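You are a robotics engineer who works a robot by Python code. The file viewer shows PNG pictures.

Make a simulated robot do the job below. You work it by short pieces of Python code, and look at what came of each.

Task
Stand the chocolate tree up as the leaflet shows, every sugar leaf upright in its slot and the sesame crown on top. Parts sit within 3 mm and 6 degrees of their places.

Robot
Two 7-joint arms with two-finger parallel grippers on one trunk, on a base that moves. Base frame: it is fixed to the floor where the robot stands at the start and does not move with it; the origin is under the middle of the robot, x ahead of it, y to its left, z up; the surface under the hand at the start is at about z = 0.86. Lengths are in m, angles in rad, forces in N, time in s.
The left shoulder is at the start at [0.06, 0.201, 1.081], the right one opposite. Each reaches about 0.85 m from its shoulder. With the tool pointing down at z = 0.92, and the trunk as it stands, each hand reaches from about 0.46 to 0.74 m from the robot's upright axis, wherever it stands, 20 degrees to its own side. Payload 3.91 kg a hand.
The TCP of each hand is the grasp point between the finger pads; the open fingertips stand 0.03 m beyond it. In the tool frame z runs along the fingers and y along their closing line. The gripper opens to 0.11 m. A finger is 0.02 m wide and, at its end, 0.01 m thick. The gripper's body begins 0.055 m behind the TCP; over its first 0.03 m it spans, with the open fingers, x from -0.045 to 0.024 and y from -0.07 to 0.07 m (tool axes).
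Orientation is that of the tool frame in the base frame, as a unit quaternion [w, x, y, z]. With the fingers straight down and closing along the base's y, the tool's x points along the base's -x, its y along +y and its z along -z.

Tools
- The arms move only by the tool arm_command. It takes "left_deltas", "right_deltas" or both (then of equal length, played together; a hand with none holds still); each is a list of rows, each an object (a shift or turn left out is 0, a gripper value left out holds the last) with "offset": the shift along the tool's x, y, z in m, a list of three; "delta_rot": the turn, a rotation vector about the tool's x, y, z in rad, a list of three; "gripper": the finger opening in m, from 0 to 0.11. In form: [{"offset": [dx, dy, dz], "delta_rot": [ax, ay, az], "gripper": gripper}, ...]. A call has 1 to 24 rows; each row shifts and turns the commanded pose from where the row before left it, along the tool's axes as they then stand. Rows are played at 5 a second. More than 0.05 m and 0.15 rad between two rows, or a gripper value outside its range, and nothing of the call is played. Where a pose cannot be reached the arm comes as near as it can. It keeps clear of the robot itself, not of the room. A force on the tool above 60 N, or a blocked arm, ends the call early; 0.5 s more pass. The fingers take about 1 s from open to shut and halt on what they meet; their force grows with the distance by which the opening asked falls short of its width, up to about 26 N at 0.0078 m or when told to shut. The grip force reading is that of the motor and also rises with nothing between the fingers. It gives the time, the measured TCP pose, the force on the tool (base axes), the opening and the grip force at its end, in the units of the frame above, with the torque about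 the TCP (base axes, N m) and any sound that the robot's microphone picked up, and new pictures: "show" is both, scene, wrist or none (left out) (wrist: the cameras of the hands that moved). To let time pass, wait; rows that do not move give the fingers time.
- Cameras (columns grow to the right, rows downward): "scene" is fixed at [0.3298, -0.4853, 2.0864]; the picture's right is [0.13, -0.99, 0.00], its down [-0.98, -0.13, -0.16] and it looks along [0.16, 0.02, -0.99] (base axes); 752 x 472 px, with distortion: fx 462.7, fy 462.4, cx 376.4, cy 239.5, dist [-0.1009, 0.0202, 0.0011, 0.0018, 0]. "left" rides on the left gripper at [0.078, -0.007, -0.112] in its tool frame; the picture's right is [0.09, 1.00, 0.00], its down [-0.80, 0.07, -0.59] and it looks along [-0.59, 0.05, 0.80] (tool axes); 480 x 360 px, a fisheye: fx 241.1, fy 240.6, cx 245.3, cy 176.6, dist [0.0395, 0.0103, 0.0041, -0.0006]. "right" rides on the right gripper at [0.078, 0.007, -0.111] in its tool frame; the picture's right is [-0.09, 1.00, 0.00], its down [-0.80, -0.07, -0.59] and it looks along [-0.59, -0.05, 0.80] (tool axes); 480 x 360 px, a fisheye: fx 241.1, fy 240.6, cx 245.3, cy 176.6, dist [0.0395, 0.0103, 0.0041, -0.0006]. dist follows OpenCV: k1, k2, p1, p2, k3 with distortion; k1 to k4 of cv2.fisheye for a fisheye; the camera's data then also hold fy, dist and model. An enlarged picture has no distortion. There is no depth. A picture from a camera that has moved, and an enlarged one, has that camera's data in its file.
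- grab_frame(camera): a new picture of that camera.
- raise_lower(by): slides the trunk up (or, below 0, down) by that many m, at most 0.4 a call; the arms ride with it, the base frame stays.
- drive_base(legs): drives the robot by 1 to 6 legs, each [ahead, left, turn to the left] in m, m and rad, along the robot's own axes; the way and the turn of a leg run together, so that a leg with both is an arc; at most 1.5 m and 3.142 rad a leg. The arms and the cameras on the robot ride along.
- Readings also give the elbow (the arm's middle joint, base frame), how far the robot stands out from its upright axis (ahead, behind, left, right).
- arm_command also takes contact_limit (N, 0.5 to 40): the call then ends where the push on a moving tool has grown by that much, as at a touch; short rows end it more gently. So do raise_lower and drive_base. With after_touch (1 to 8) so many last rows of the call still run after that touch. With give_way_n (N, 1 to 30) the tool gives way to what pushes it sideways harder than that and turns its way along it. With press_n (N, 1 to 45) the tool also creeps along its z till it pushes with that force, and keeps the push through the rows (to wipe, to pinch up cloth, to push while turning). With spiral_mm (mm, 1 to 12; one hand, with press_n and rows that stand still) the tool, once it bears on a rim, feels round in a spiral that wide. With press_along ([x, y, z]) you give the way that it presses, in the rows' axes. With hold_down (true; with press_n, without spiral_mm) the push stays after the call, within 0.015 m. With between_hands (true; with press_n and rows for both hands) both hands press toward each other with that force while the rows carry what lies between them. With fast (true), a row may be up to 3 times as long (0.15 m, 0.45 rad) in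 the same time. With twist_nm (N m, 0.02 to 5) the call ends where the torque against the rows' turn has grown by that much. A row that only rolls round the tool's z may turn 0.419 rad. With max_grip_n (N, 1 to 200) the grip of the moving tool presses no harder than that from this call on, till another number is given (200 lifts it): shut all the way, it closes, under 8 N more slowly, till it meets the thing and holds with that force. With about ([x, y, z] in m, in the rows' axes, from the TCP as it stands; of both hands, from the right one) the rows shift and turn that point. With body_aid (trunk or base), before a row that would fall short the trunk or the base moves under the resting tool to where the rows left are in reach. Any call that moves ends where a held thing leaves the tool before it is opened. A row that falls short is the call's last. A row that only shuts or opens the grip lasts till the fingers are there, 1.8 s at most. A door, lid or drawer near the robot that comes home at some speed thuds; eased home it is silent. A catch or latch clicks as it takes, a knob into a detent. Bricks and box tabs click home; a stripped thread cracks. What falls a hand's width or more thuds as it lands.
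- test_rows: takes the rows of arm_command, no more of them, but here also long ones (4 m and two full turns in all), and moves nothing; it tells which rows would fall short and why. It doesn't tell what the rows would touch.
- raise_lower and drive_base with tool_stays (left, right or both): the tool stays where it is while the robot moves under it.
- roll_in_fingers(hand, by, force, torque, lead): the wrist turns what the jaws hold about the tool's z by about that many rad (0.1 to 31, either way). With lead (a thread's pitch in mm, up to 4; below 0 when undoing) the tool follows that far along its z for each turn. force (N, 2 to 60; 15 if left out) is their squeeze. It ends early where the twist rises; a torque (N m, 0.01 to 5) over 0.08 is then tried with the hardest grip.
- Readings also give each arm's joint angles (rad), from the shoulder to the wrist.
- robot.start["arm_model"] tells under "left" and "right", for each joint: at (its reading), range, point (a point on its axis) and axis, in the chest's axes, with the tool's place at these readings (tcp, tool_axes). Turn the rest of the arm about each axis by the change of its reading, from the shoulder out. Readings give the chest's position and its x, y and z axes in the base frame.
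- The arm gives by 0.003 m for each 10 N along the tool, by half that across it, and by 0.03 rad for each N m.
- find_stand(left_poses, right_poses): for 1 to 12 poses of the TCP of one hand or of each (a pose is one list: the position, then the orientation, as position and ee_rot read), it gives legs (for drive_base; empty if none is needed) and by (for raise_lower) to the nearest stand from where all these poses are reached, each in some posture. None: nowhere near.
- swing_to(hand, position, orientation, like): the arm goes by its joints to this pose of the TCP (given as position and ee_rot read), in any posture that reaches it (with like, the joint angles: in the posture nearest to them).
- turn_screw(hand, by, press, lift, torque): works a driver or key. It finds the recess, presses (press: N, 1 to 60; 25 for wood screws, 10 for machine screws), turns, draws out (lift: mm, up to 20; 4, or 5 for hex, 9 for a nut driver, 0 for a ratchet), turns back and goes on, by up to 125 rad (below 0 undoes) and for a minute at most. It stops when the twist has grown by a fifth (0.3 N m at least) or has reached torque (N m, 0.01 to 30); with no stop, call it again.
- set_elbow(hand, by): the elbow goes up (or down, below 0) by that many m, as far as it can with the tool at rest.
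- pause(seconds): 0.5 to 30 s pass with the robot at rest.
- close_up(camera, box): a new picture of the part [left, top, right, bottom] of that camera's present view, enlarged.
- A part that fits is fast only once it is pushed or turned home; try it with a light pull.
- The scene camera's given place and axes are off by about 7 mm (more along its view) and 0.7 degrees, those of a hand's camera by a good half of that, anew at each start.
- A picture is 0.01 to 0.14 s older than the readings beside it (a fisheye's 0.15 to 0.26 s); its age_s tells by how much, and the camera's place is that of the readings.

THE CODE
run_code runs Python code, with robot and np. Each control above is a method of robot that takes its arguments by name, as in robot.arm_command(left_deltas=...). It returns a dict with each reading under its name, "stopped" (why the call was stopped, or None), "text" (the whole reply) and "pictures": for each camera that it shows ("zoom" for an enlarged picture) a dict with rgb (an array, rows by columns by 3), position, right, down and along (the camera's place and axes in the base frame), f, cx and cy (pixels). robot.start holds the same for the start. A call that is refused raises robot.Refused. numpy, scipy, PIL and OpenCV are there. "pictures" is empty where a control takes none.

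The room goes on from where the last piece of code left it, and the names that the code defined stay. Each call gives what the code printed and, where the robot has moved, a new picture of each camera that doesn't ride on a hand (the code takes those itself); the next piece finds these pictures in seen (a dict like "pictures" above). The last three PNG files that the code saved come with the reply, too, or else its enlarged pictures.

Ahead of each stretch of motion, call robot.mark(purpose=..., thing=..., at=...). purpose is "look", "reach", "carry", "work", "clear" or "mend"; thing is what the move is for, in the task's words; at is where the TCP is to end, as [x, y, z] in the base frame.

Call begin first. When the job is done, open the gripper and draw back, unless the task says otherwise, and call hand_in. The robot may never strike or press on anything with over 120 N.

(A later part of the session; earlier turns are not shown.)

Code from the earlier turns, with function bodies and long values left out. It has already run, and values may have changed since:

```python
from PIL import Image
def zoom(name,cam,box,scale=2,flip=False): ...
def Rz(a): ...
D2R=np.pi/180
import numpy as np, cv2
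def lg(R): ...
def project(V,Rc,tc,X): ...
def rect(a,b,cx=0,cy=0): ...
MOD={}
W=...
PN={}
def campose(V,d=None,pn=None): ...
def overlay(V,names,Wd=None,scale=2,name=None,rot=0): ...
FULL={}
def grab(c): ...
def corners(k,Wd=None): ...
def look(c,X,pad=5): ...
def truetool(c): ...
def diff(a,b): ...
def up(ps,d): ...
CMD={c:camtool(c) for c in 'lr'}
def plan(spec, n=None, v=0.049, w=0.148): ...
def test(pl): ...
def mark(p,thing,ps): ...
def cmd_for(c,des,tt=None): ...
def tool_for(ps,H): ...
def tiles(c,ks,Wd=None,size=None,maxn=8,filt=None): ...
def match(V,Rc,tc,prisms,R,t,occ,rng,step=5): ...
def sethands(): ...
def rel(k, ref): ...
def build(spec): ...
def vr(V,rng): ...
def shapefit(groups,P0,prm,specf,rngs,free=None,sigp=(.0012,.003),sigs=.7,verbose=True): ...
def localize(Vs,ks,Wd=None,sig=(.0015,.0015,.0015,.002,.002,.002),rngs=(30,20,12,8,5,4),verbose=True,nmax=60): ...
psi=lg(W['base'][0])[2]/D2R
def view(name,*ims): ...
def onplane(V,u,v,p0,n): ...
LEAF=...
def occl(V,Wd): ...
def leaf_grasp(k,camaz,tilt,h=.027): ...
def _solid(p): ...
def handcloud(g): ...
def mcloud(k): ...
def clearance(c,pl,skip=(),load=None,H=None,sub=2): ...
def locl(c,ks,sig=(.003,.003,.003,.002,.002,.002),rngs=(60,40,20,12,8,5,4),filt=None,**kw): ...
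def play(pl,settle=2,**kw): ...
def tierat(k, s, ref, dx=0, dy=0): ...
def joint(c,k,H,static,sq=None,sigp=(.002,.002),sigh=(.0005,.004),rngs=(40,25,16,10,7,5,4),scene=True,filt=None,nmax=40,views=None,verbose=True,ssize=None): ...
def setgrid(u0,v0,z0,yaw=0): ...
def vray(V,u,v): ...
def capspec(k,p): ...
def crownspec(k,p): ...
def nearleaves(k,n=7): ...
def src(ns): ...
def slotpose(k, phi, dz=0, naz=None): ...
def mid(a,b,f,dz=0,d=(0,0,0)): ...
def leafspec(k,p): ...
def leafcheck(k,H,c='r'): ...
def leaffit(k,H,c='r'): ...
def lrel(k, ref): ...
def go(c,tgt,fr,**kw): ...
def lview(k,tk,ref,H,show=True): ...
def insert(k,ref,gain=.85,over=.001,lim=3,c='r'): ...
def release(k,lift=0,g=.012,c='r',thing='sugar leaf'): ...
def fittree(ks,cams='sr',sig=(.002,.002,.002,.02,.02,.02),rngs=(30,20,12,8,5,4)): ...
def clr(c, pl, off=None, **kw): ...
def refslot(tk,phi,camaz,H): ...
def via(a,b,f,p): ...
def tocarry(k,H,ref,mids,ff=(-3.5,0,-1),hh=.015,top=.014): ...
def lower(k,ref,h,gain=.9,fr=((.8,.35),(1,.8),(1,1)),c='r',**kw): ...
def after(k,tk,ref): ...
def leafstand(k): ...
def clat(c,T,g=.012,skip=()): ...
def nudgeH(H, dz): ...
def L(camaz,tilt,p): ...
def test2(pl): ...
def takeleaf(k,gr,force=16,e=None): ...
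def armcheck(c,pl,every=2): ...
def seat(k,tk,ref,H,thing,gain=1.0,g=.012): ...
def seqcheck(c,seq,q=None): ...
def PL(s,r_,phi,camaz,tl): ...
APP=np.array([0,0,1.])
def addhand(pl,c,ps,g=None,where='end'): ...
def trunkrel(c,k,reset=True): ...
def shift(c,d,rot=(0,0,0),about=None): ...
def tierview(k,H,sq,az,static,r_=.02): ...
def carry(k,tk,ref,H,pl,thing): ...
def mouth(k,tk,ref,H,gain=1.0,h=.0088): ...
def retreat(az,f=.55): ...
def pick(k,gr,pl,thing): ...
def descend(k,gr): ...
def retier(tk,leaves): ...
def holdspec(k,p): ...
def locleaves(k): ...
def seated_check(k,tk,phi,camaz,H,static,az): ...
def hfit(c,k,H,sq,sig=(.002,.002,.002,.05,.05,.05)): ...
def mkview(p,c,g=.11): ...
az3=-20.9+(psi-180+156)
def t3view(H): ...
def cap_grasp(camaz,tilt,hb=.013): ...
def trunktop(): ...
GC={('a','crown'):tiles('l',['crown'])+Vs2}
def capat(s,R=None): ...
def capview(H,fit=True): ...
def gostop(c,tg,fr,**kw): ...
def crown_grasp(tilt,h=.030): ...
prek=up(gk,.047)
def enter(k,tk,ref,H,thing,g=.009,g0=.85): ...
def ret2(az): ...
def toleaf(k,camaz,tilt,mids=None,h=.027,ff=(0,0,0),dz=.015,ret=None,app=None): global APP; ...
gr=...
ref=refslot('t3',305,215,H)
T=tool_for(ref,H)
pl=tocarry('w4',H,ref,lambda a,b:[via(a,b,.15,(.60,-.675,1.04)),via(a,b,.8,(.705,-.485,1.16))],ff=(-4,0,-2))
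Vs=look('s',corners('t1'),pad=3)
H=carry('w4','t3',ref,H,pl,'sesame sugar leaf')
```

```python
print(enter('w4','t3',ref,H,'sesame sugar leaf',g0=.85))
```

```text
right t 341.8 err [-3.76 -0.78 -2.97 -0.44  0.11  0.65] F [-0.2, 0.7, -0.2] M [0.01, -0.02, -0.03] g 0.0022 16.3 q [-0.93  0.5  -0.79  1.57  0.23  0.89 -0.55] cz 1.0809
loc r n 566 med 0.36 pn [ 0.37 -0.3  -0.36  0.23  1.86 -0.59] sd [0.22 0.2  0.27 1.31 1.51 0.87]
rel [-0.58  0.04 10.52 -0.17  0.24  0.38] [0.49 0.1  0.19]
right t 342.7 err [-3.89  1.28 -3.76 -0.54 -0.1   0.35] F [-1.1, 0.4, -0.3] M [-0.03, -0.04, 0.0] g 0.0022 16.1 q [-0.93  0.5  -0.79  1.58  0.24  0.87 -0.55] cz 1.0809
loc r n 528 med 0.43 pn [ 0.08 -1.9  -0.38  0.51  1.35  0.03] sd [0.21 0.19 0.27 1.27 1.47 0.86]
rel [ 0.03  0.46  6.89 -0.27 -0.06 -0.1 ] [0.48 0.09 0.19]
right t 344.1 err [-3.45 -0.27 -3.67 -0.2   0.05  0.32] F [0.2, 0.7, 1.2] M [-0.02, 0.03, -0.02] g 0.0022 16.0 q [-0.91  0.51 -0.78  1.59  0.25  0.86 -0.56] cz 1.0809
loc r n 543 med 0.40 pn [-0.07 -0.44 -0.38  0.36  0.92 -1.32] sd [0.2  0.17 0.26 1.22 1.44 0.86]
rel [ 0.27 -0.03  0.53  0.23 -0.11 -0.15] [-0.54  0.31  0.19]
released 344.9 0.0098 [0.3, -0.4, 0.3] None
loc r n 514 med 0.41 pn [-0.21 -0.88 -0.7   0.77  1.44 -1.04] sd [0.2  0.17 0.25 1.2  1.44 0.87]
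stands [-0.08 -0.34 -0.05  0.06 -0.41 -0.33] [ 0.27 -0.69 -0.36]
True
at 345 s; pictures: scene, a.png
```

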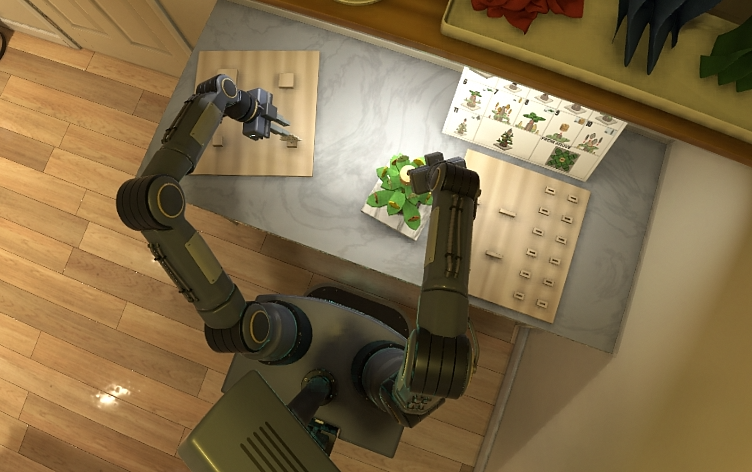

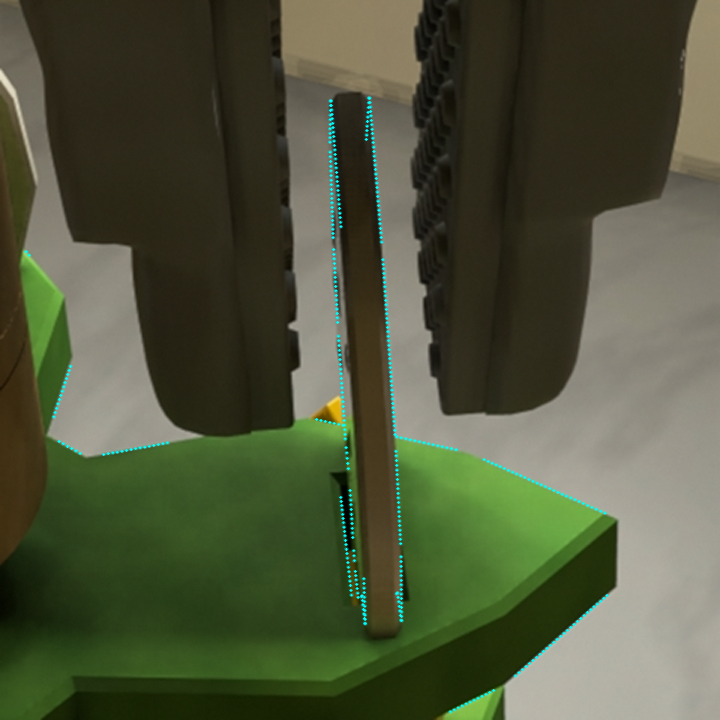

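```python
grab('l'); grab('s'); sethands()
Vt=locl('l',['crown'],sig=(.002,.002,.002,.002,.002,.002)); print(diff(truetool('l'),up(prek,.005)))
X=np.vstack([corners('crown'),W['crown'][1]+[[.02,.02,-.03],[-.02,-.02,-.03],[.02,-.02,-.03],[-.02,.02,-.03]]])
Vl=look('l',X,pad=8); Vs=look('s',X,pad=2)
view('a',overlay(Vl,['crown'],scale=2,rot=2)); view('b',overlay(Vs,['crown'],scale=2))
c0=CMD['r']; rest=[c0[0],np.array([.665,-.575,1.19])]
plr=plan({'r':(ret2(psi+225)+[rest],.05,(.3,.7))}); test(plr); clr('r',plr,off=(-3,0,-3)); armcheck('r',plr)
```

```text
loc l n 342 med 0.35 pn [ 1.54  1.62 -0.11  0.1   0.37 -0.05] sd [0.48 0.83 0.97 1.87 1.18 1.34]
[-0.39  2.21  0.07  0.03 -0.59 -0.26]
8 rows: every row is in reach
r 8 w4:2 w4:5 cap:32 w2:50 - - - -
arm axis to tree 0.152 shelf 0.179 wall 0.404; joint margin 0.88 (j6) ikerr 0.0000 q [-0.96  0.07 -0.99  1.62 -0.01  1.13 -0.69] elbow [ 0.28 -0.62  1.41]
at 345 s; pictures: scene, a.png, b.png
```

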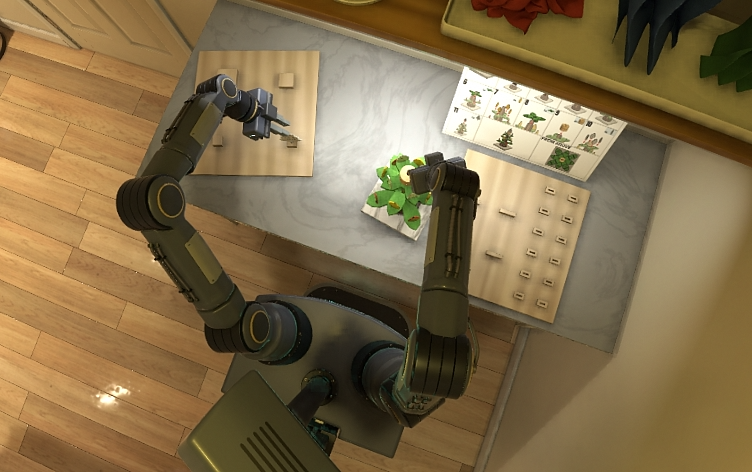

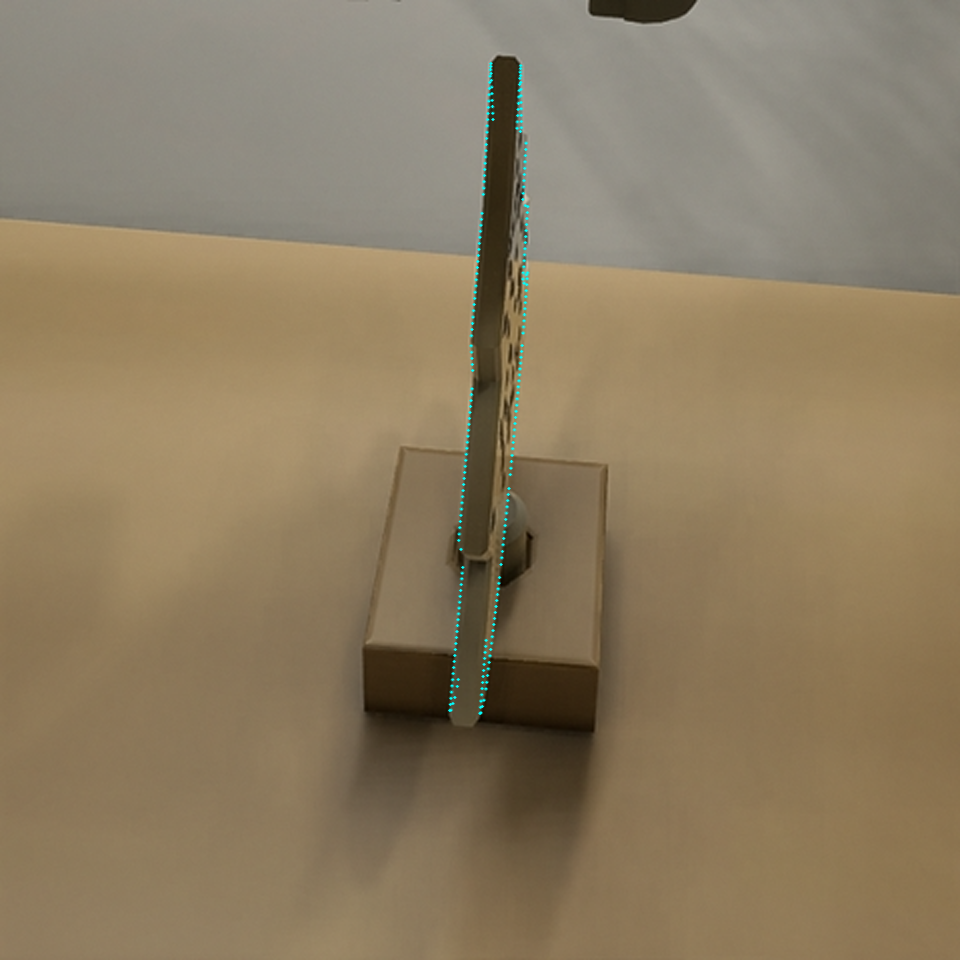

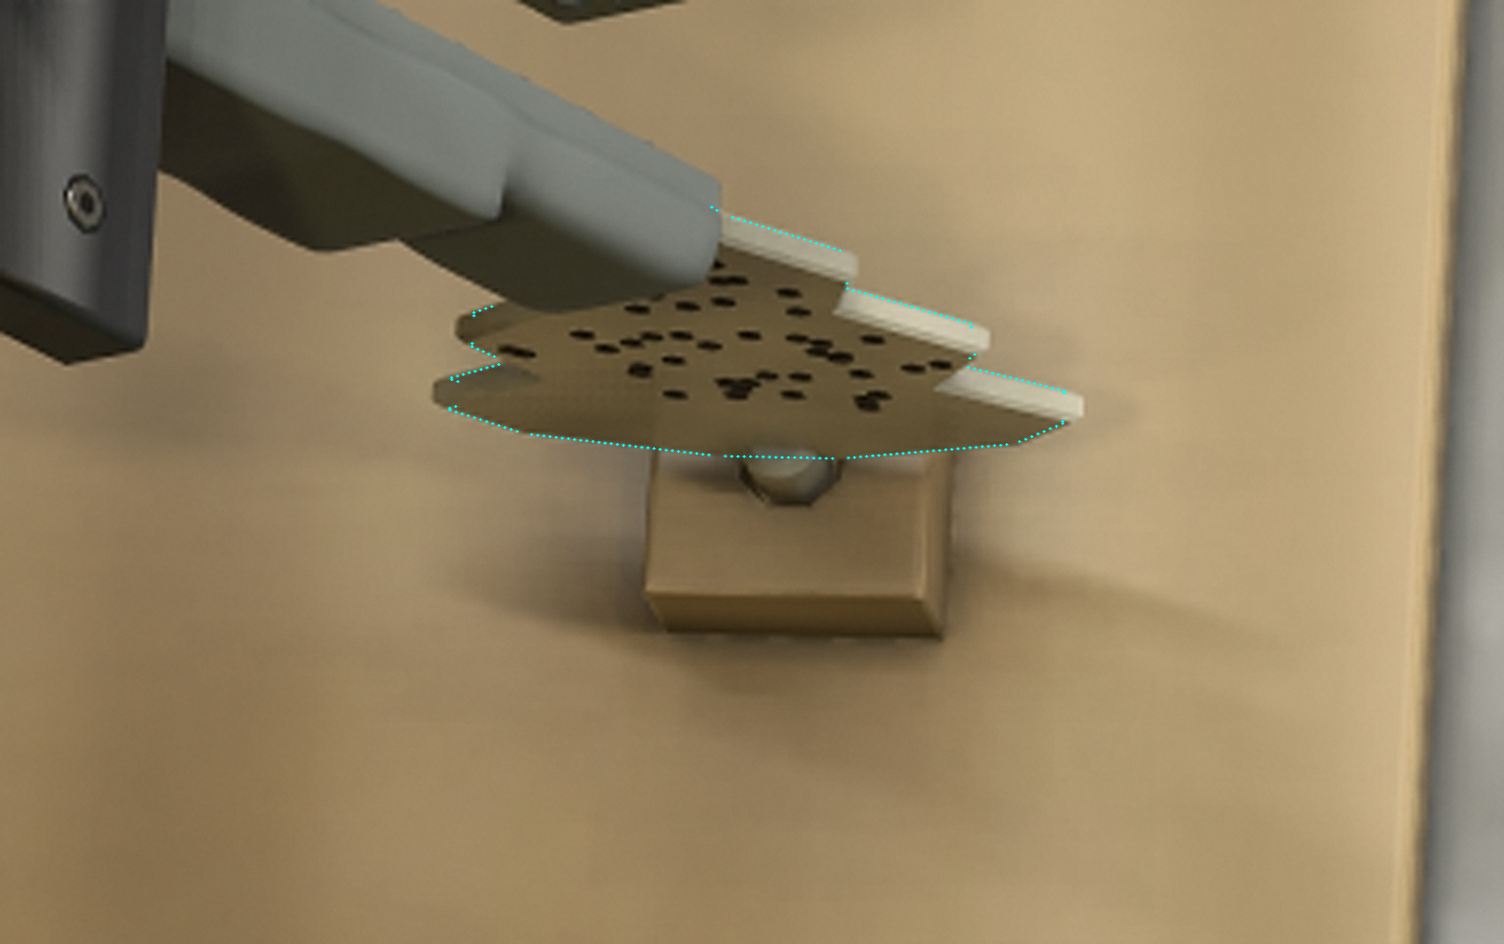

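```python
BS=dict(a=14.5,b=14.5,h=14.0)
def blockspec(k,p): return [dict(loops=[rect(p['a'],p['b'],0,0)],z0=0,z1=p['h'],b=.6)]
MOD['hk']=build(blockspec('hk',BS)); W['hk']=[Rz(0.),np.r_[W['crown'][1][:2],.8652]]
n=W['crown'][0][:,2]; W['hk'][0]=Rz(np.arctan2(n[1],n[0]))
Vold=[v for v in GC[('a','crown')]]
grp={('a','hk'):[Vs]+Vold}
ims=[overlay(v,['hk'],scale=1) for v in [Vl]+Vold if v['c']=='l'][:8]
_Wsave=W['cap']
res=shapefit(grp,{('a','hk'):W['hk']},BS,blockspec,(16,10,7,5,4),sigp=(.0007,.01),sigs=1.5); W['hk']=res[('a','hk')]; print(W['hk'][1],lg(W['hk'][0])/D2R)
Vt=locl('l',['crown','hk'],sig=(.002,.002,.002,.002,.002,.002)); print(diff(truetool('l'),up(prek,.005)))
view('a',overlay(look('l',X,pad=8),['crown','hk'],scale=2,rot=2)); view('b',overlay(Vs,['crown','hk'],scale=2))
```

```text
('a', 'hk') 368 med 1.32 [ 1.  -0.   0.4  3.8  0.6 -4.2]
{'a': 13.87, 'b': 13.88, 'h': 14.04}
[ 0.7617 -0.0215  0.8654] [   0.0586    0.3508 -161.8894]
loc l n 421 med 0.40 pn [ 0.84  3.4   1.07  0.46  0.39 -0.43] sd [0.39 0.59 0.88 1.82 1.19 1.43]
[-1.13  4.    1.22  0.05 -0.59 -0.29]
at 345 s; pictures: a.png, b.png
```

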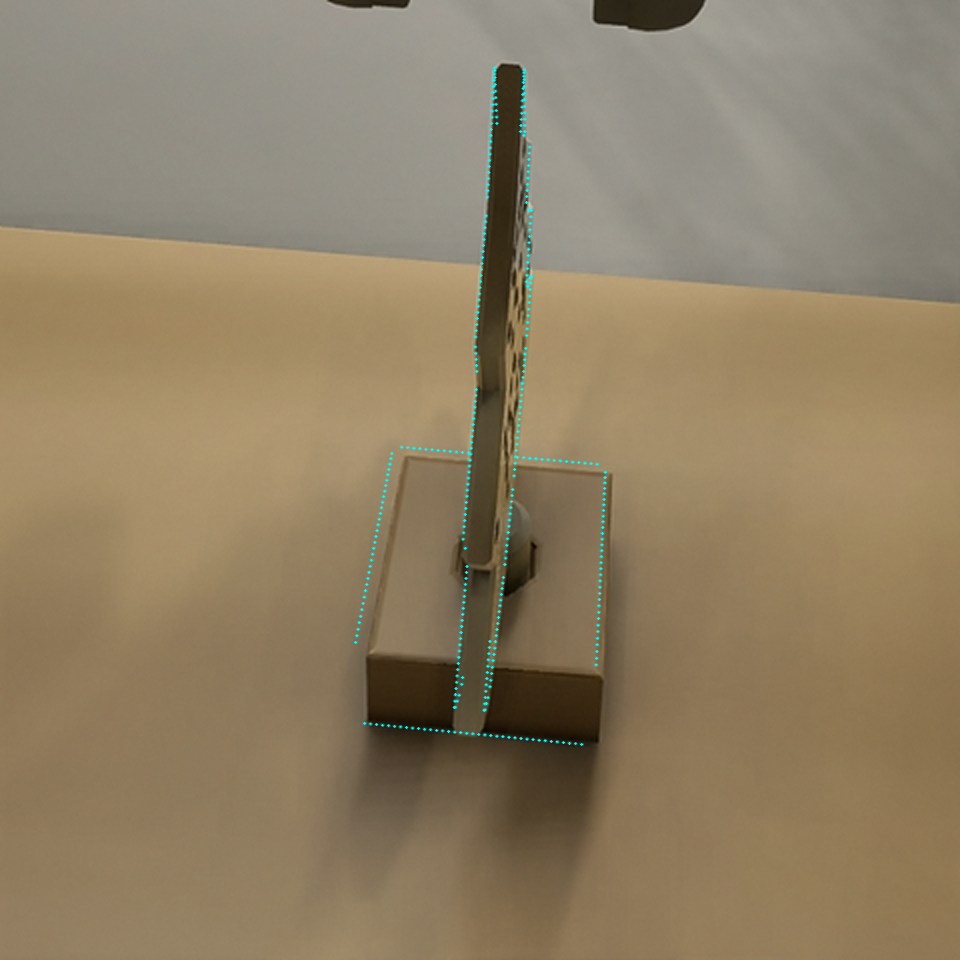

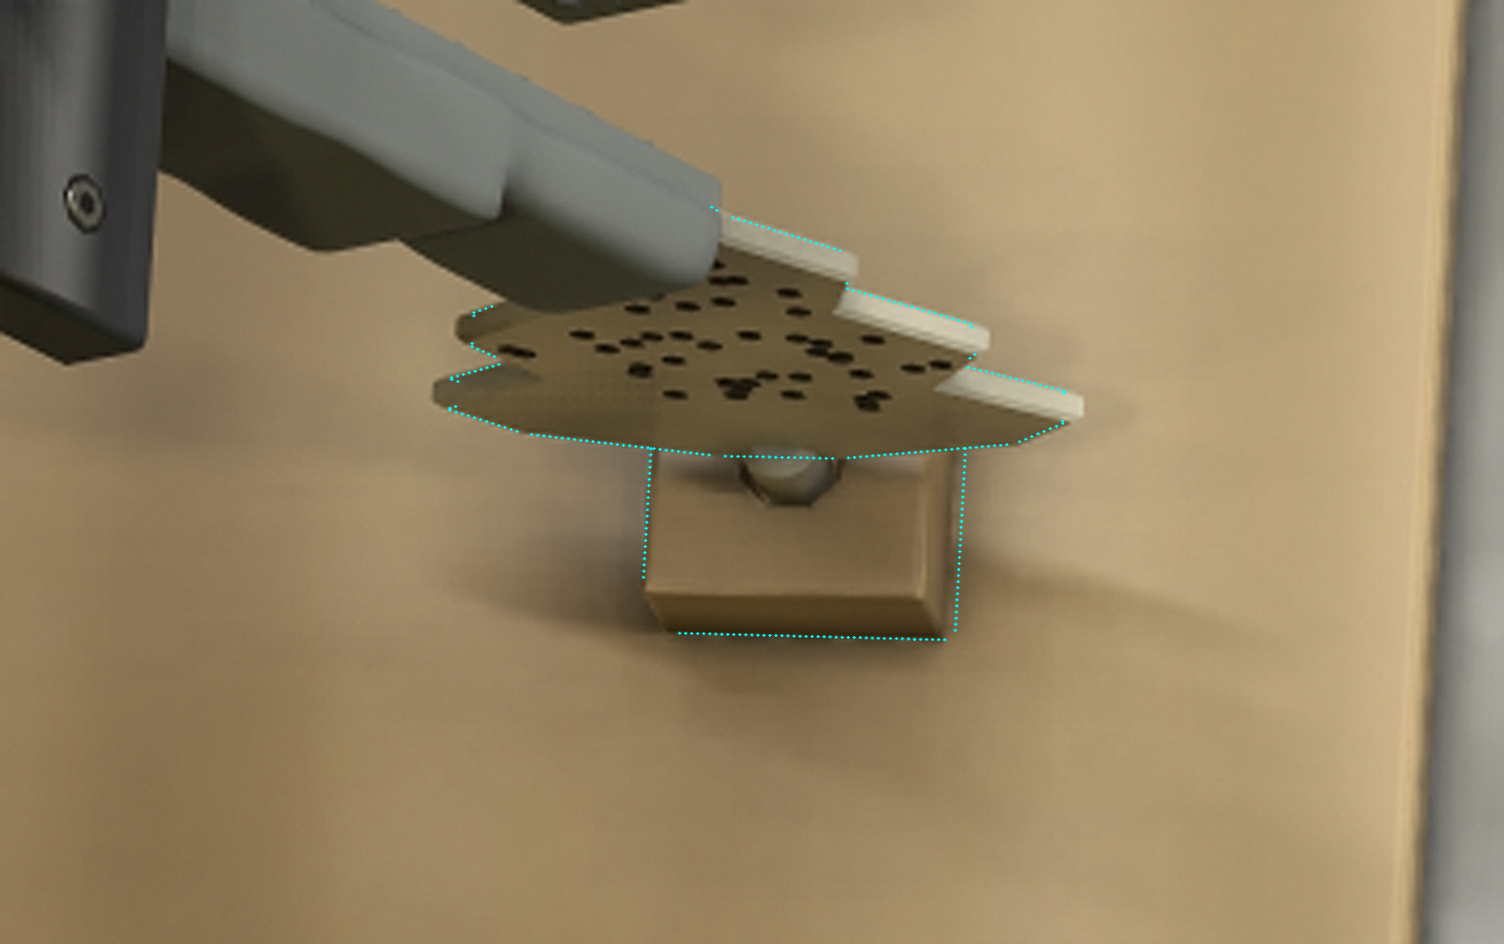

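```python
f2=lambda u,v:((u+.5)/2-.5,(v+.5)/2-.5)
b1=onplane(Vs,*f2(664,631),np.array([0,0,.8652]),np.array([0,0,1.])); b2=onplane(Vs,*f2(944,639),np.array([0,0,.8652]),np.array([0,0,1.]))
print(b1,b2,np.linalg.norm(b1-b2))
for h in (12,13,14,15):
    t1=onplane(Vs,*f2(644,594),np.array([0,0,.8652+h/1e3]),np.array([0,0,1.])); t2_=onplane(Vs,*f2(927,601),np.array([0,0,.8652+h/1e3]),np.array([0,0,1.])); print(h,((t1-b1)*1e3).round(2),((t2_-b2)*1e3).round(2))
Rk=Rz(np.arctan2(n[1],n[0])); print(Rk.T@(b1-W['crown'][1])*1e3,Rk.T@(b2-W['crown'][1])*1e3)
best=[]
for a_ in (12.8,13.0,13.2,13.4,13.6):
  for h in (13.,14.,15.):
    BS.update(a=a_,b=a_,h=h); MOD['hk']=build(blockspec('hk',BS)); W['hk']=[Rk,np.r_[W['crown'][1][:2],.8652]]; res_=[]
    for v in [Vs]+Vold:
        P,e_,n_,w_=match(v,*campose(v),MOD['hk'],*W['hk'],occl(v,{k:W[k] for k in('hk','crown')}),vr(v,8))
        if len(P): res_.append(np.abs(((project(v,*campose(v),P@Rk.T+W['hk'][1])-e_)*n_).sum(1))/(v['f']/np.linalg.norm(campose(v)[1]-W['hk'][1]))*1e3)
    best.append((np.mean(np.minimum(np.concatenate(res_),.6)),a_,h))
print(sorted(best)[:4]); _,a_,h=sorted(best)[0]; BS.update(a=a_,b=a_,h=h); MOD['hk']=build(blockspec('hk',BS))
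PN[Vl['pid']]=np.zeros(6); Vt=locl('l',['crown','hk'],sig=(.002,.002,.002,.002,.002,.002)); print(diff(truetool('l'),up(prek,.005)))
view('a',overlay(look('l',X,pad=8),['crown','hk'],scale=2,rot=2))
```

```text
[ 0.7444 -0.0118  0.8652] [ 0.7527 -0.0378  0.8652] 0.027281388968582877
12 [-0.36 -0.7  12.  ] [-0.25 -0.69 12.  ]
13 [-0.63 -1.02 13.  ] [-0.53 -0.99 13.  ]
14 [-0.9  -1.35 14.  ] [-0.8 -1.3 14. ]
15 [-1.16 -1.67 15.  ] [-1.07 -1.6  15.  ]
[ 12.3699 -14.3168 -29.7342] [ 12.5716  12.9638 -29.7342]
[(np.float64(0.21475023317269637), 13.0, 15.0), (np.float64(0.23456020072892883), 13.2, 14.0), (np.float64(0.23925415830646443), 13.2, 15.0), (np.float64(0.27612100312090754), 13.0, 13.0)]
loc l n 489 med 0.62 pn [ 1.15  3.21  1.29 -0.13  1.44 -1.14] sd [0.3  0.47 0.59 1.81 1.18 1.42]
[-0.96  3.73  1.45  0.02 -0.53 -0.33]
at 345 s; pictures: a.png
```

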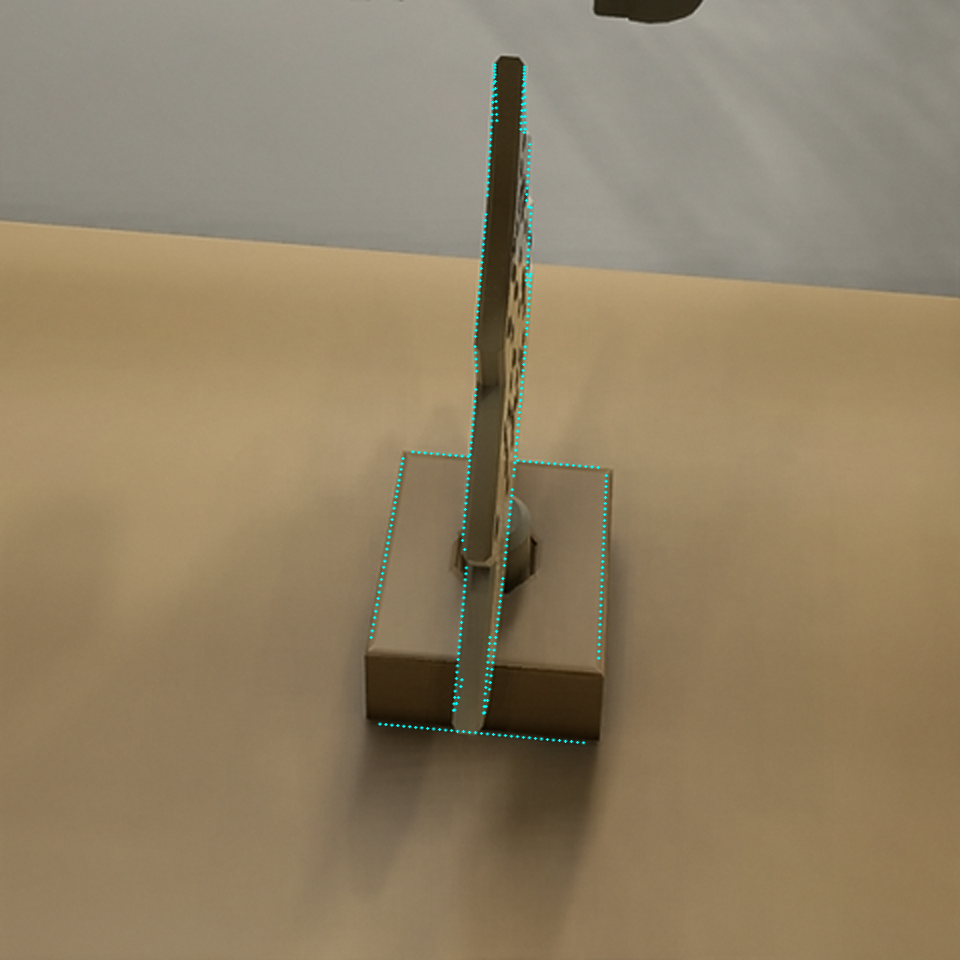

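```python
cr0=[W['crown'][0].copy(),W['crown'][1].copy()]; ray=cr0[1]-campose(Vs)[1]; ray/=-ray[2]
pids={}
for v in Vold:
    if v['c']=='l': pids.setdefault(v['pid'],[]).append(v)
Vnow=tiles('l',['crown','hk']); pids[Vnow[0]['pid']]=Vnow
def resid(Vs_,ks,Wd):
    out=[]
    for v in Vs_:
        for k in ks:
            P,e_,n_,w_=match(v,*campose(v),MOD[k],*Wd[k],occl(v,Wd),vr(v,5))
            if len(P): out.append(np.minimum(np.abs(((project(v,*campose(v),P@Wd[k][0].T+Wd[k][1])-e_)*n_).sum(1)),2.5))
    return np.concatenate(out).mean()
BS.update(a=13.65,b=13.65)
for dz,h in [(0,13.6),(1,12.6),(2,11.6),(3,10.5),(3,10.0),(4,10.0)]:
    BS['h']=h; MOD['hk']=build(blockspec('hk',BS)); cr=[cr0[0],cr0[1]+ray*dz/1e3]; Wd={'crown':cr,'hk':[Rk,np.r_[cr[1][:2],.8652]]}; o=[]
    for pid,vs in pids.items():
        PN[pid]=np.zeros(6); localize(vs,['crown','hk'],Wd=Wd,sig=(.003,.003,.003,.002,.002,.002),rngs=(40,20,12,8,5),verbose=False); o.append((round(resid(vs,['crown','hk'],Wd),2),(PN[pid][:3]*1e3).round(1)))
    print(dz,h,'scene %.2f'%resid([Vs],['hk'],Wd),o)
```

```text
0 13.6 scene 1.56 [(np.float64(0.75), array([-0.1,  0.9, -0. ])), (np.float64(0.85), array([ 0.4, -0.2, -0.6])), (np.float64(0.85), array([0.5, 4. , 1.8]))]
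1 12.6 scene 1.44 [(np.float64(0.77), array([ 0.2,  1.2, -1. ])), (np.float64(0.87), array([ 0.7,  0.1, -1.5])), (np.float64(0.87), array([ 1.4,  2.9, -0.8]))]
2 11.6 scene 0.72 [(np.float64(0.79), array([ 0.4,  1.5, -1.9])), (np.float64(0.82), array([ 1. ,  0.4, -2.5])), (np.float64(0.82), array([ 1.9,  2.9, -1.5]))]
3 10.5 scene 1.38 [(np.float64(0.78), array([ 0.6,  1.8, -2.8])), (np.float64(0.75), array([ 1.3,  0.7, -3.6])), (np.float64(0.77), array([ 2.2,  3.1, -1.7]))]
3 10.0 scene 1.42 [(np.float64(0.77), array([ 0.6,  1.8, -2.8])), (np.float64(0.64), array([ 1.3,  0.8, -3.6])), (np.float64(0.79), array([ 2.4,  2.9, -2.1]))]
4 10.0 scene 1.80 [(np.float64(0.8), array([ 0.9,  2.1, -3.8])), (np.float64(0.77), array([ 1.7,  1.1, -4.7])), (np.float64(0.82), array([ 2.6,  3.2, -2.1]))]
at 345 s; pictures: 3088_zoom.png, 3089_zoom.png
```

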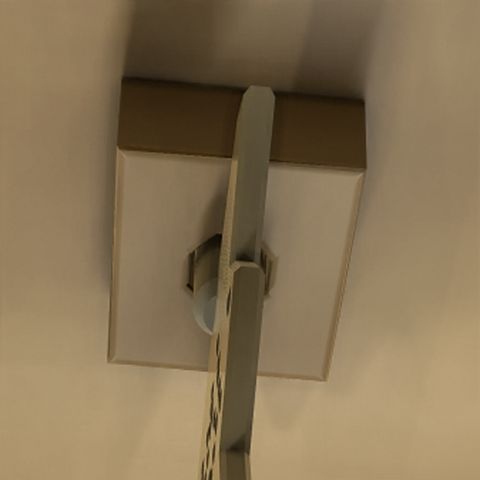

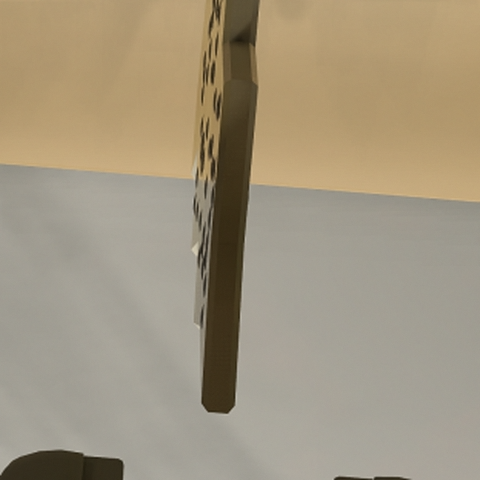

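```python
BS['h']=11.3; MOD['hk']=build(blockspec('hk',BS)); W['crown']=[cr0[0],cr0[1]+ray*.0022]; W['hk']=[Rk,np.r_[W['crown'][1][:2],.8652]]
gk=crown_grasp(28); PN[Vnow[0]['pid']]=np.zeros(6); Vt=locl('l',['crown','hk']); tgk=cmd_for('l',gk); print(diff(tgk,gk)); tgk=[tgk[0],gk[1]+.8*(tgk[1]-gk[1])]
plr=addhand(plr,'l',[up(tgk,d) for d in (.048,.036,.021,.008,0)])
clr('l',{'l':(None,plr['l'][1][-5:],None)},off=(gk[1]-tgk[1])*1e3)
mark('reach','sesame crown',gk); r=play(plr,settle=3)
Vt=locl('l',['crown','hk']); e=diff(truetool('l'),gk); print(e, 'across',gk[0][:,1]@e[:3])
X=np.vstack([corners('crown'),corners('hk')]); view('a',overlay(look('l',X,pad=15),['crown','hk'],scale=2,rot=2))
retier('t3',['w1','w2','w3','w4']); print(rel('t3',tierat('t3',0,az3)))
Vs=look('s',corners('t1'),pad=3); view('b',overlay(Vs,['t1','t2','t3','cap']+list(LEAF),scale=2))
Image.fromarray(cv2.resize(np.rot90(grab('r')['rgb'],2),None,fx=2.5,fy=2.5,interpolation=cv2.INTER_CUBIC)).save('c.png')
```

```text
loc l n 499 med 0.39 pn [ 1.9   2.67 -1.85  0.47  0.2   0.61] sd [0.29 0.47 0.62 1.82 1.11 1.37]
[-0.05 -3.31  1.69 -0.05  0.6   0.23]
l 5 crown:9 crown:6 crown:6 crown:6 crown:6
right t 347.2 err [-1.89 -2.5  -1.7  -0.23 -0.01  0.33] F [0.5, -0.2, -0.4] M [-0.02, 0.01, -0.01] g 0.0502 0.0 q [-0.93  0.06 -0.94  1.63 -0.03  1.12 -0.68] cz 1.0809
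left t 347.2 err [-1.48 -2.11 -0.88 -0.15 -0.58 -0.03] F [0.4, -0.3, 0.1] M [0.02, -0.04, 0.01] g 0.0163 0.0 q [ 0.4   0.69  0.05  1.39  0.16  0.97 -1.72] cz 1.0809
loc l n 464 med 0.36 pn [ 1.82  3.14 -2.42  0.31  0.13  1.55] sd [0.25 0.38 0.47 1.83 1.07 1.38]
[ 0.23 -0.66 -1.07 -0.18  0.02  0.28] across 0.011448367492894681
t3 {'s': (231, 0.15)} d [ 0.35 -0.04  0.  ] [0.   0.01 0.08] sd [0.06 0.05 0.1 ] [0.11 0.11 0.06] 
[  0.2   -0.46 178.67  -0.13   0.1    0.16]
at 347 s; pictures: scene, a.png, b.png, c.png
```

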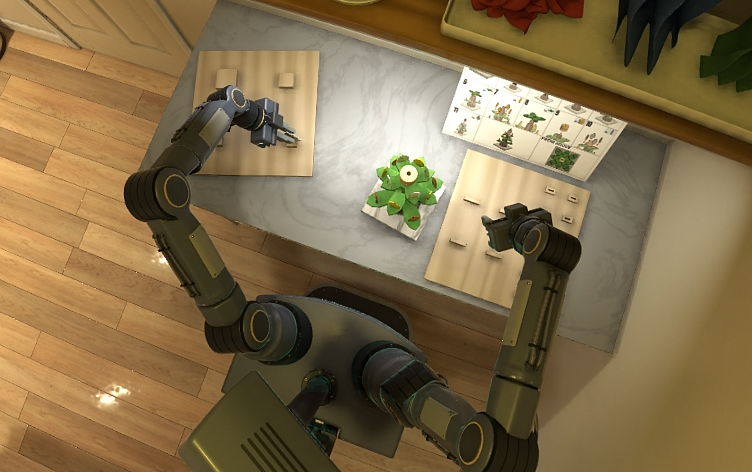

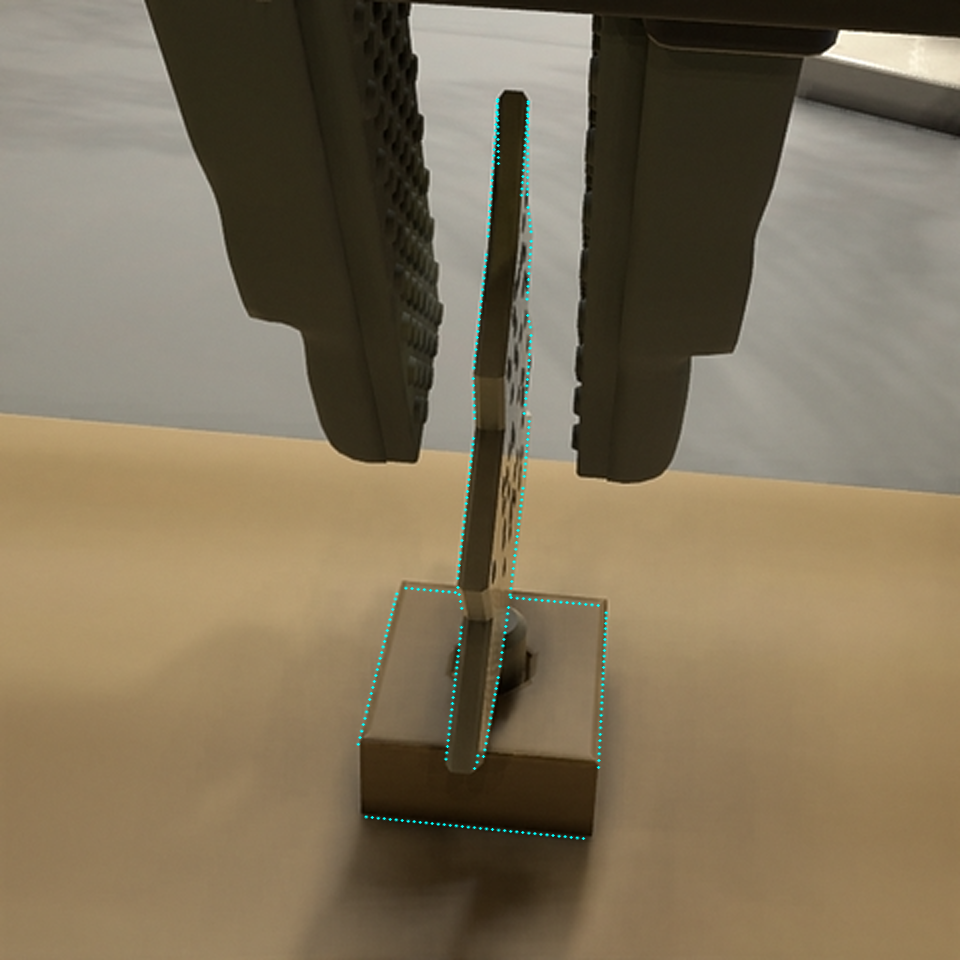

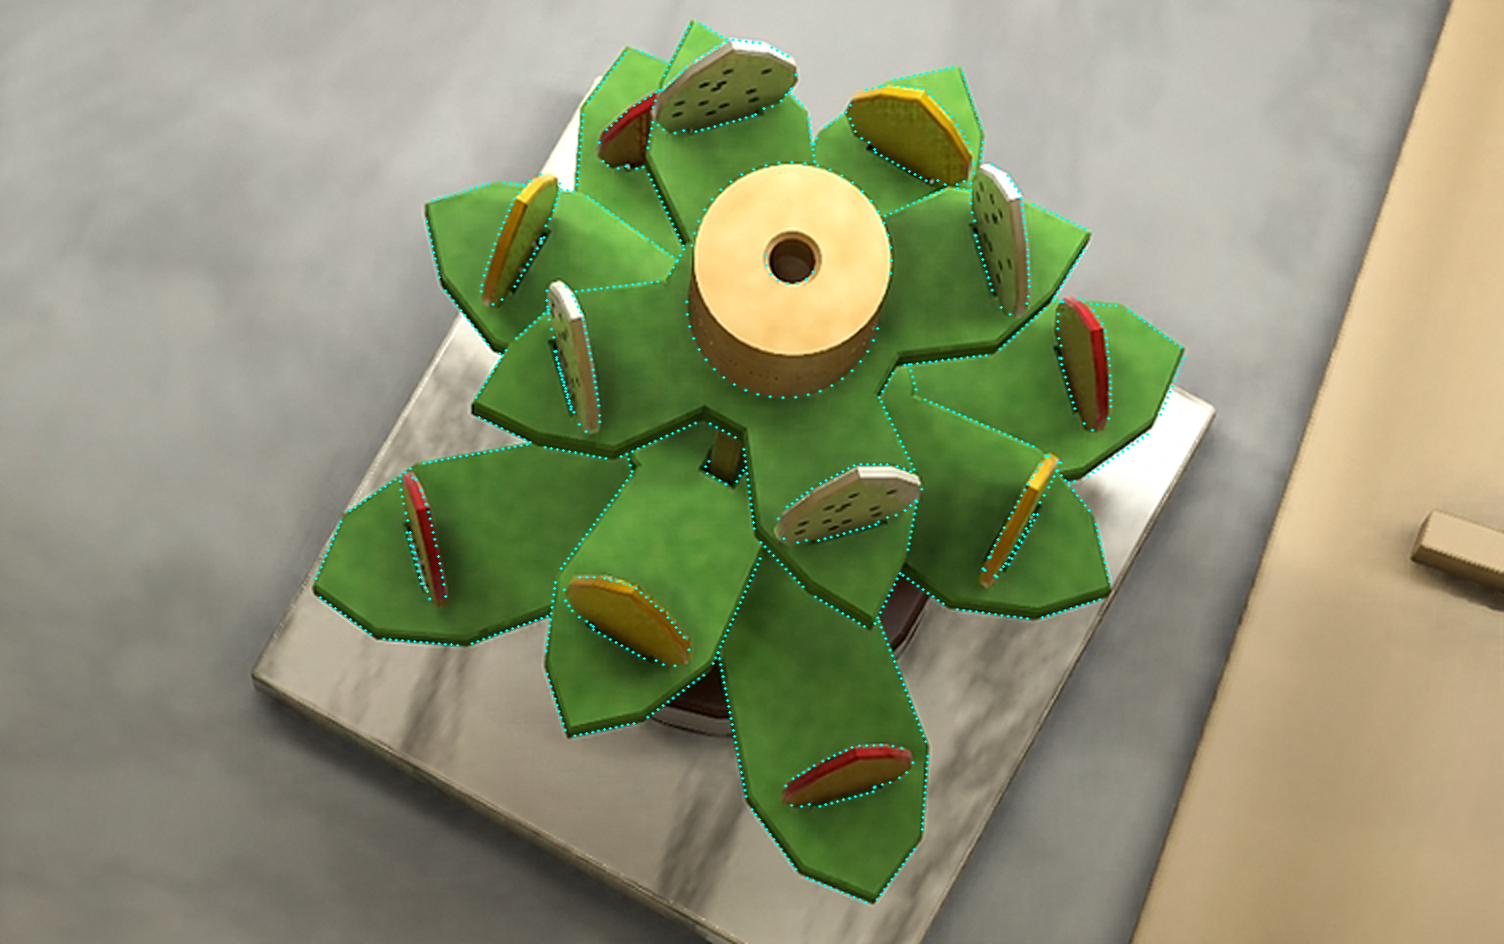

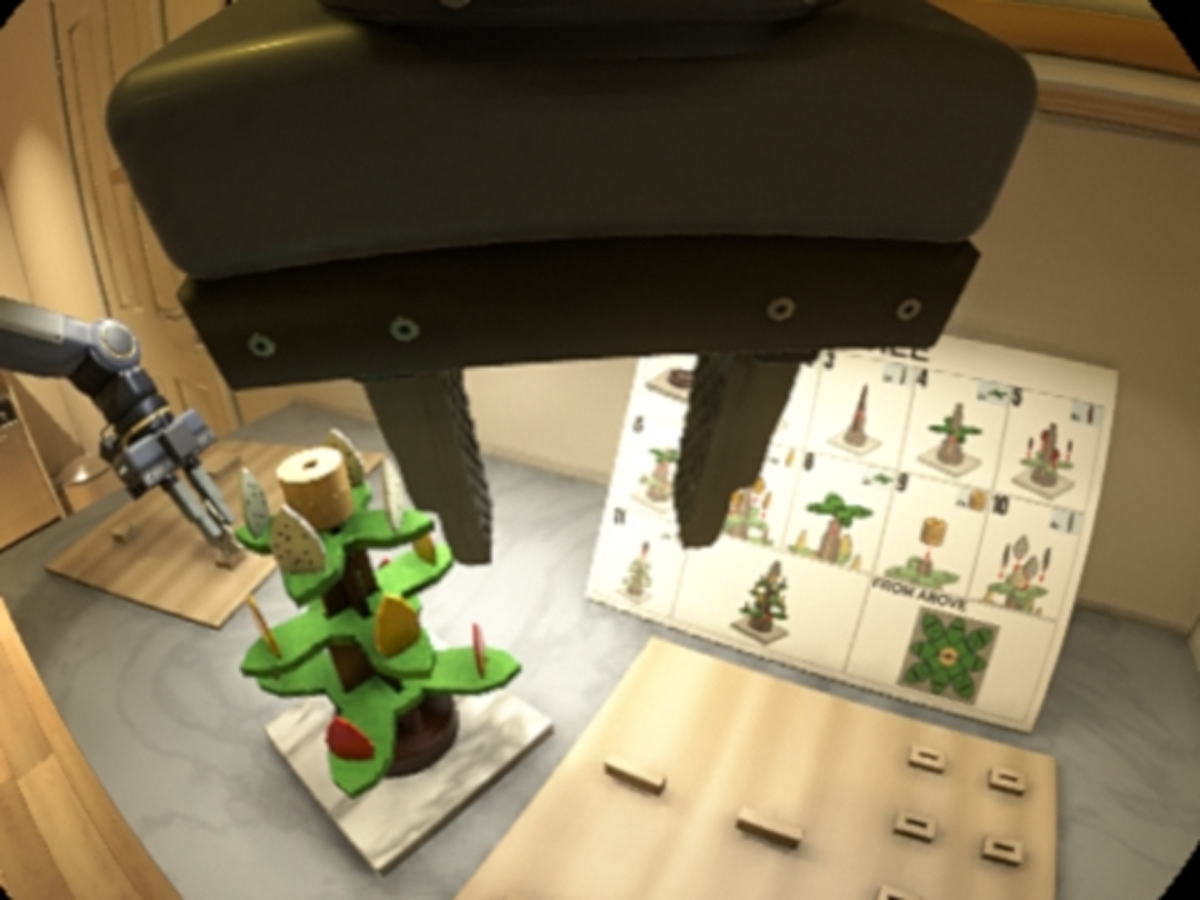

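```python
for c in 'slr': grab(c)
Image.fromarray(FULL['s']['rgb']).resize((1504,944),Image.BICUBIC).save('s.png')
Image.fromarray(FULL['l']['rgb']).resize((960,720),Image.BICUBIC).save('l.png')
Image.fromarray(FULL['r']['rgb']).resize((960,720),Image.BICUBIC).save('r.png')
```

```text
at 347 s; pictures: s.png, l.png, r.png
```

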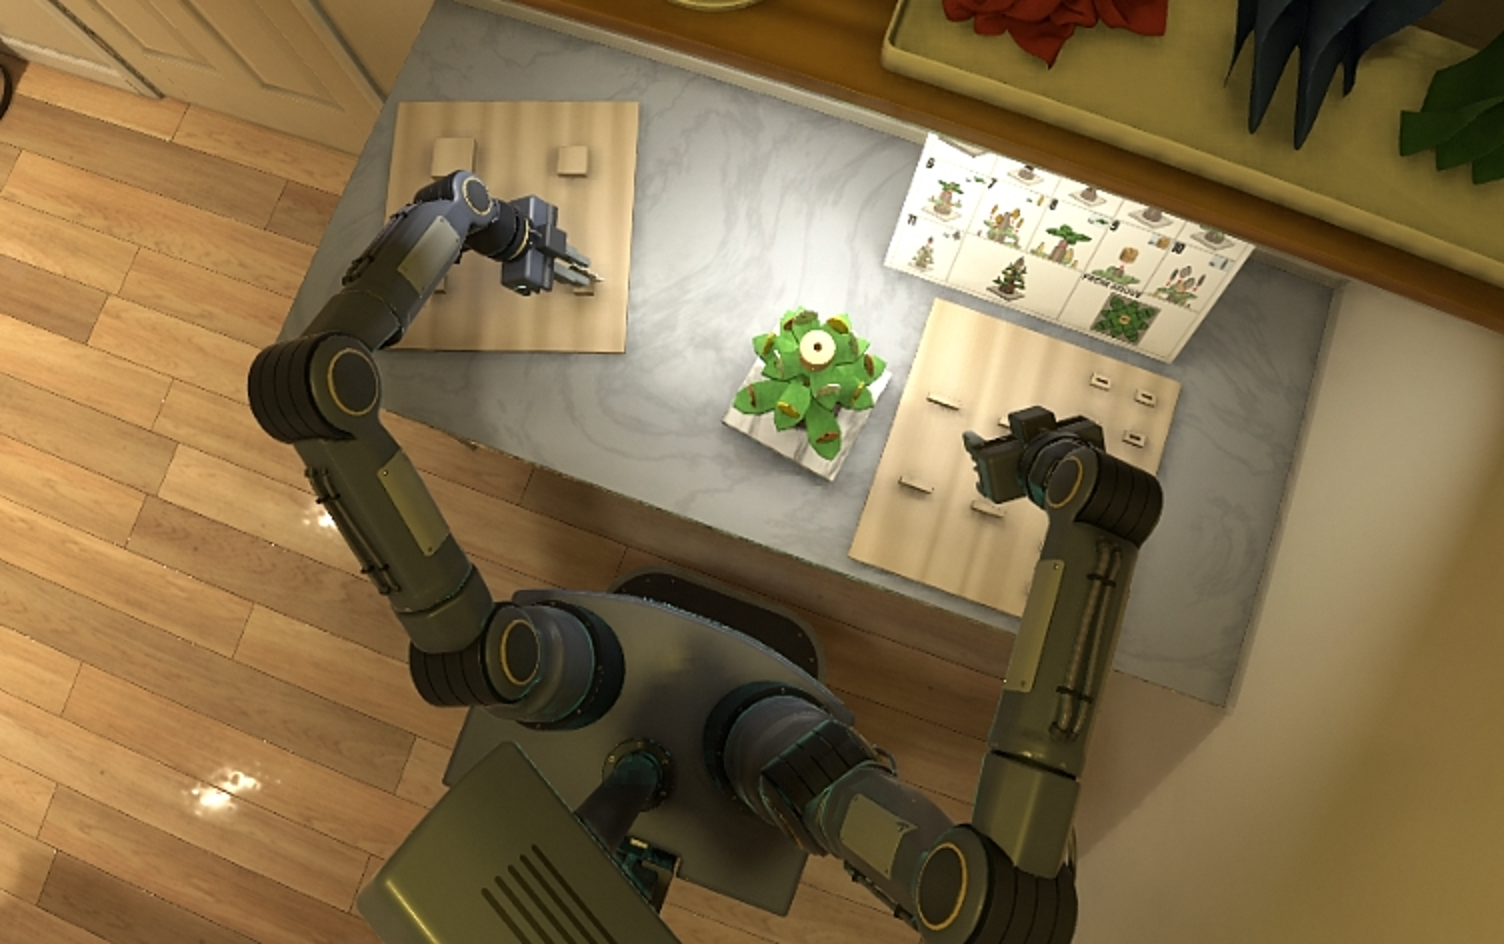

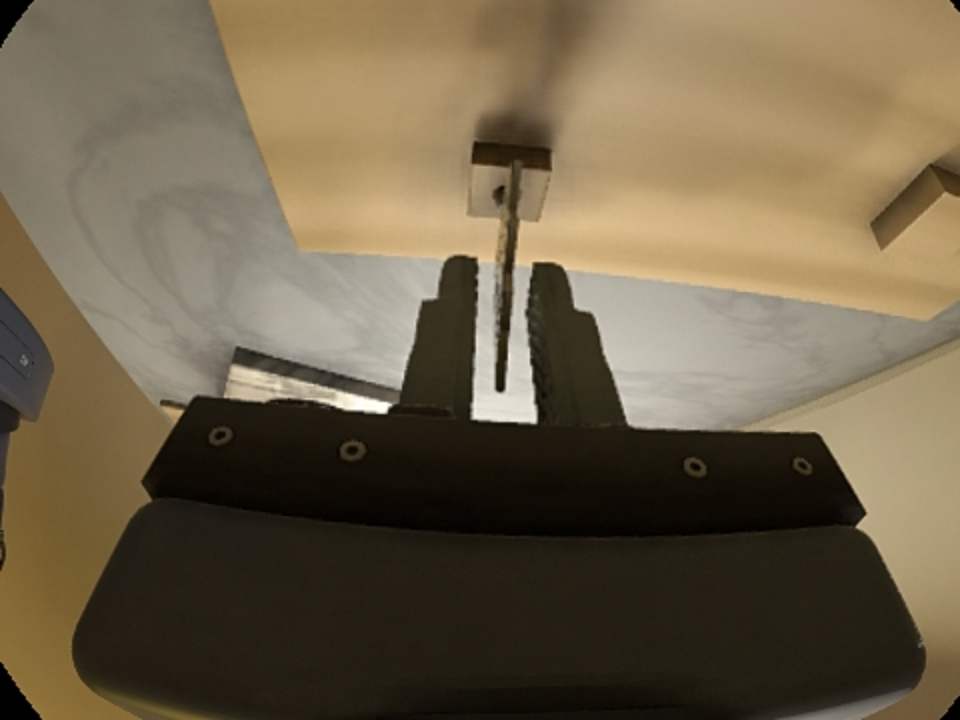

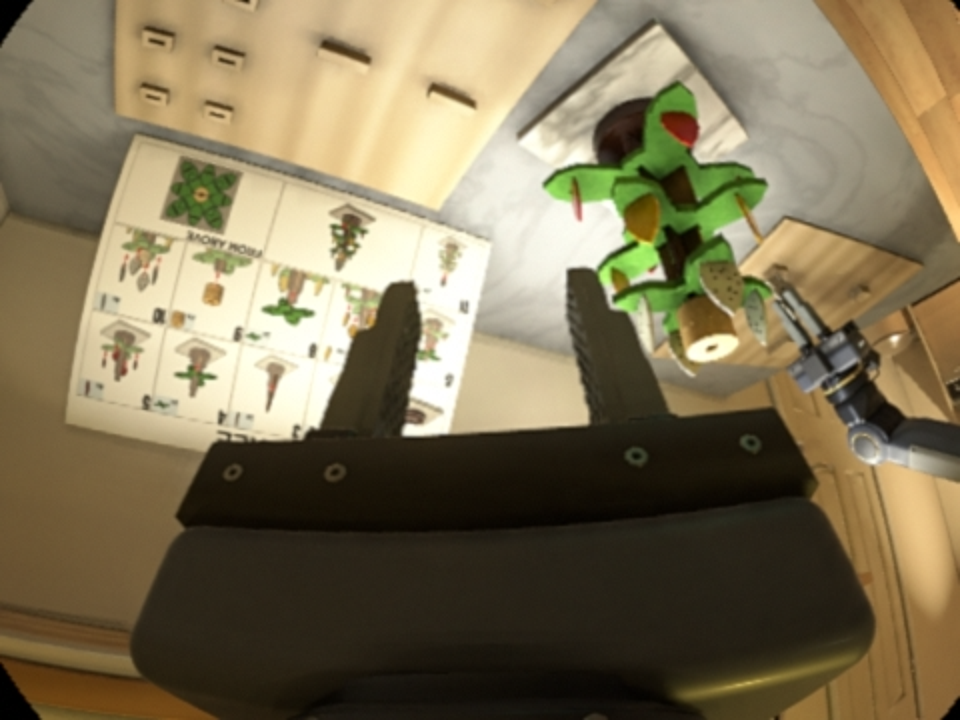

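```python
a=zoom('z1','right',[75,72,130,122],scale=2,flip=True)
b=zoom('z2','right',[150,92,245,142],scale=2,flip=True)
c_=zoom('z3','scene',[535,135,590,180],scale=2)
print(a['rgb'].shape,b['rgb'].shape,c_['rgb'].shape)
```

```text
(480, 480, 3) (480, 480, 3) (472, 752, 3)
at 347 s; pictures: z1.png, z2.png, z3.png
```

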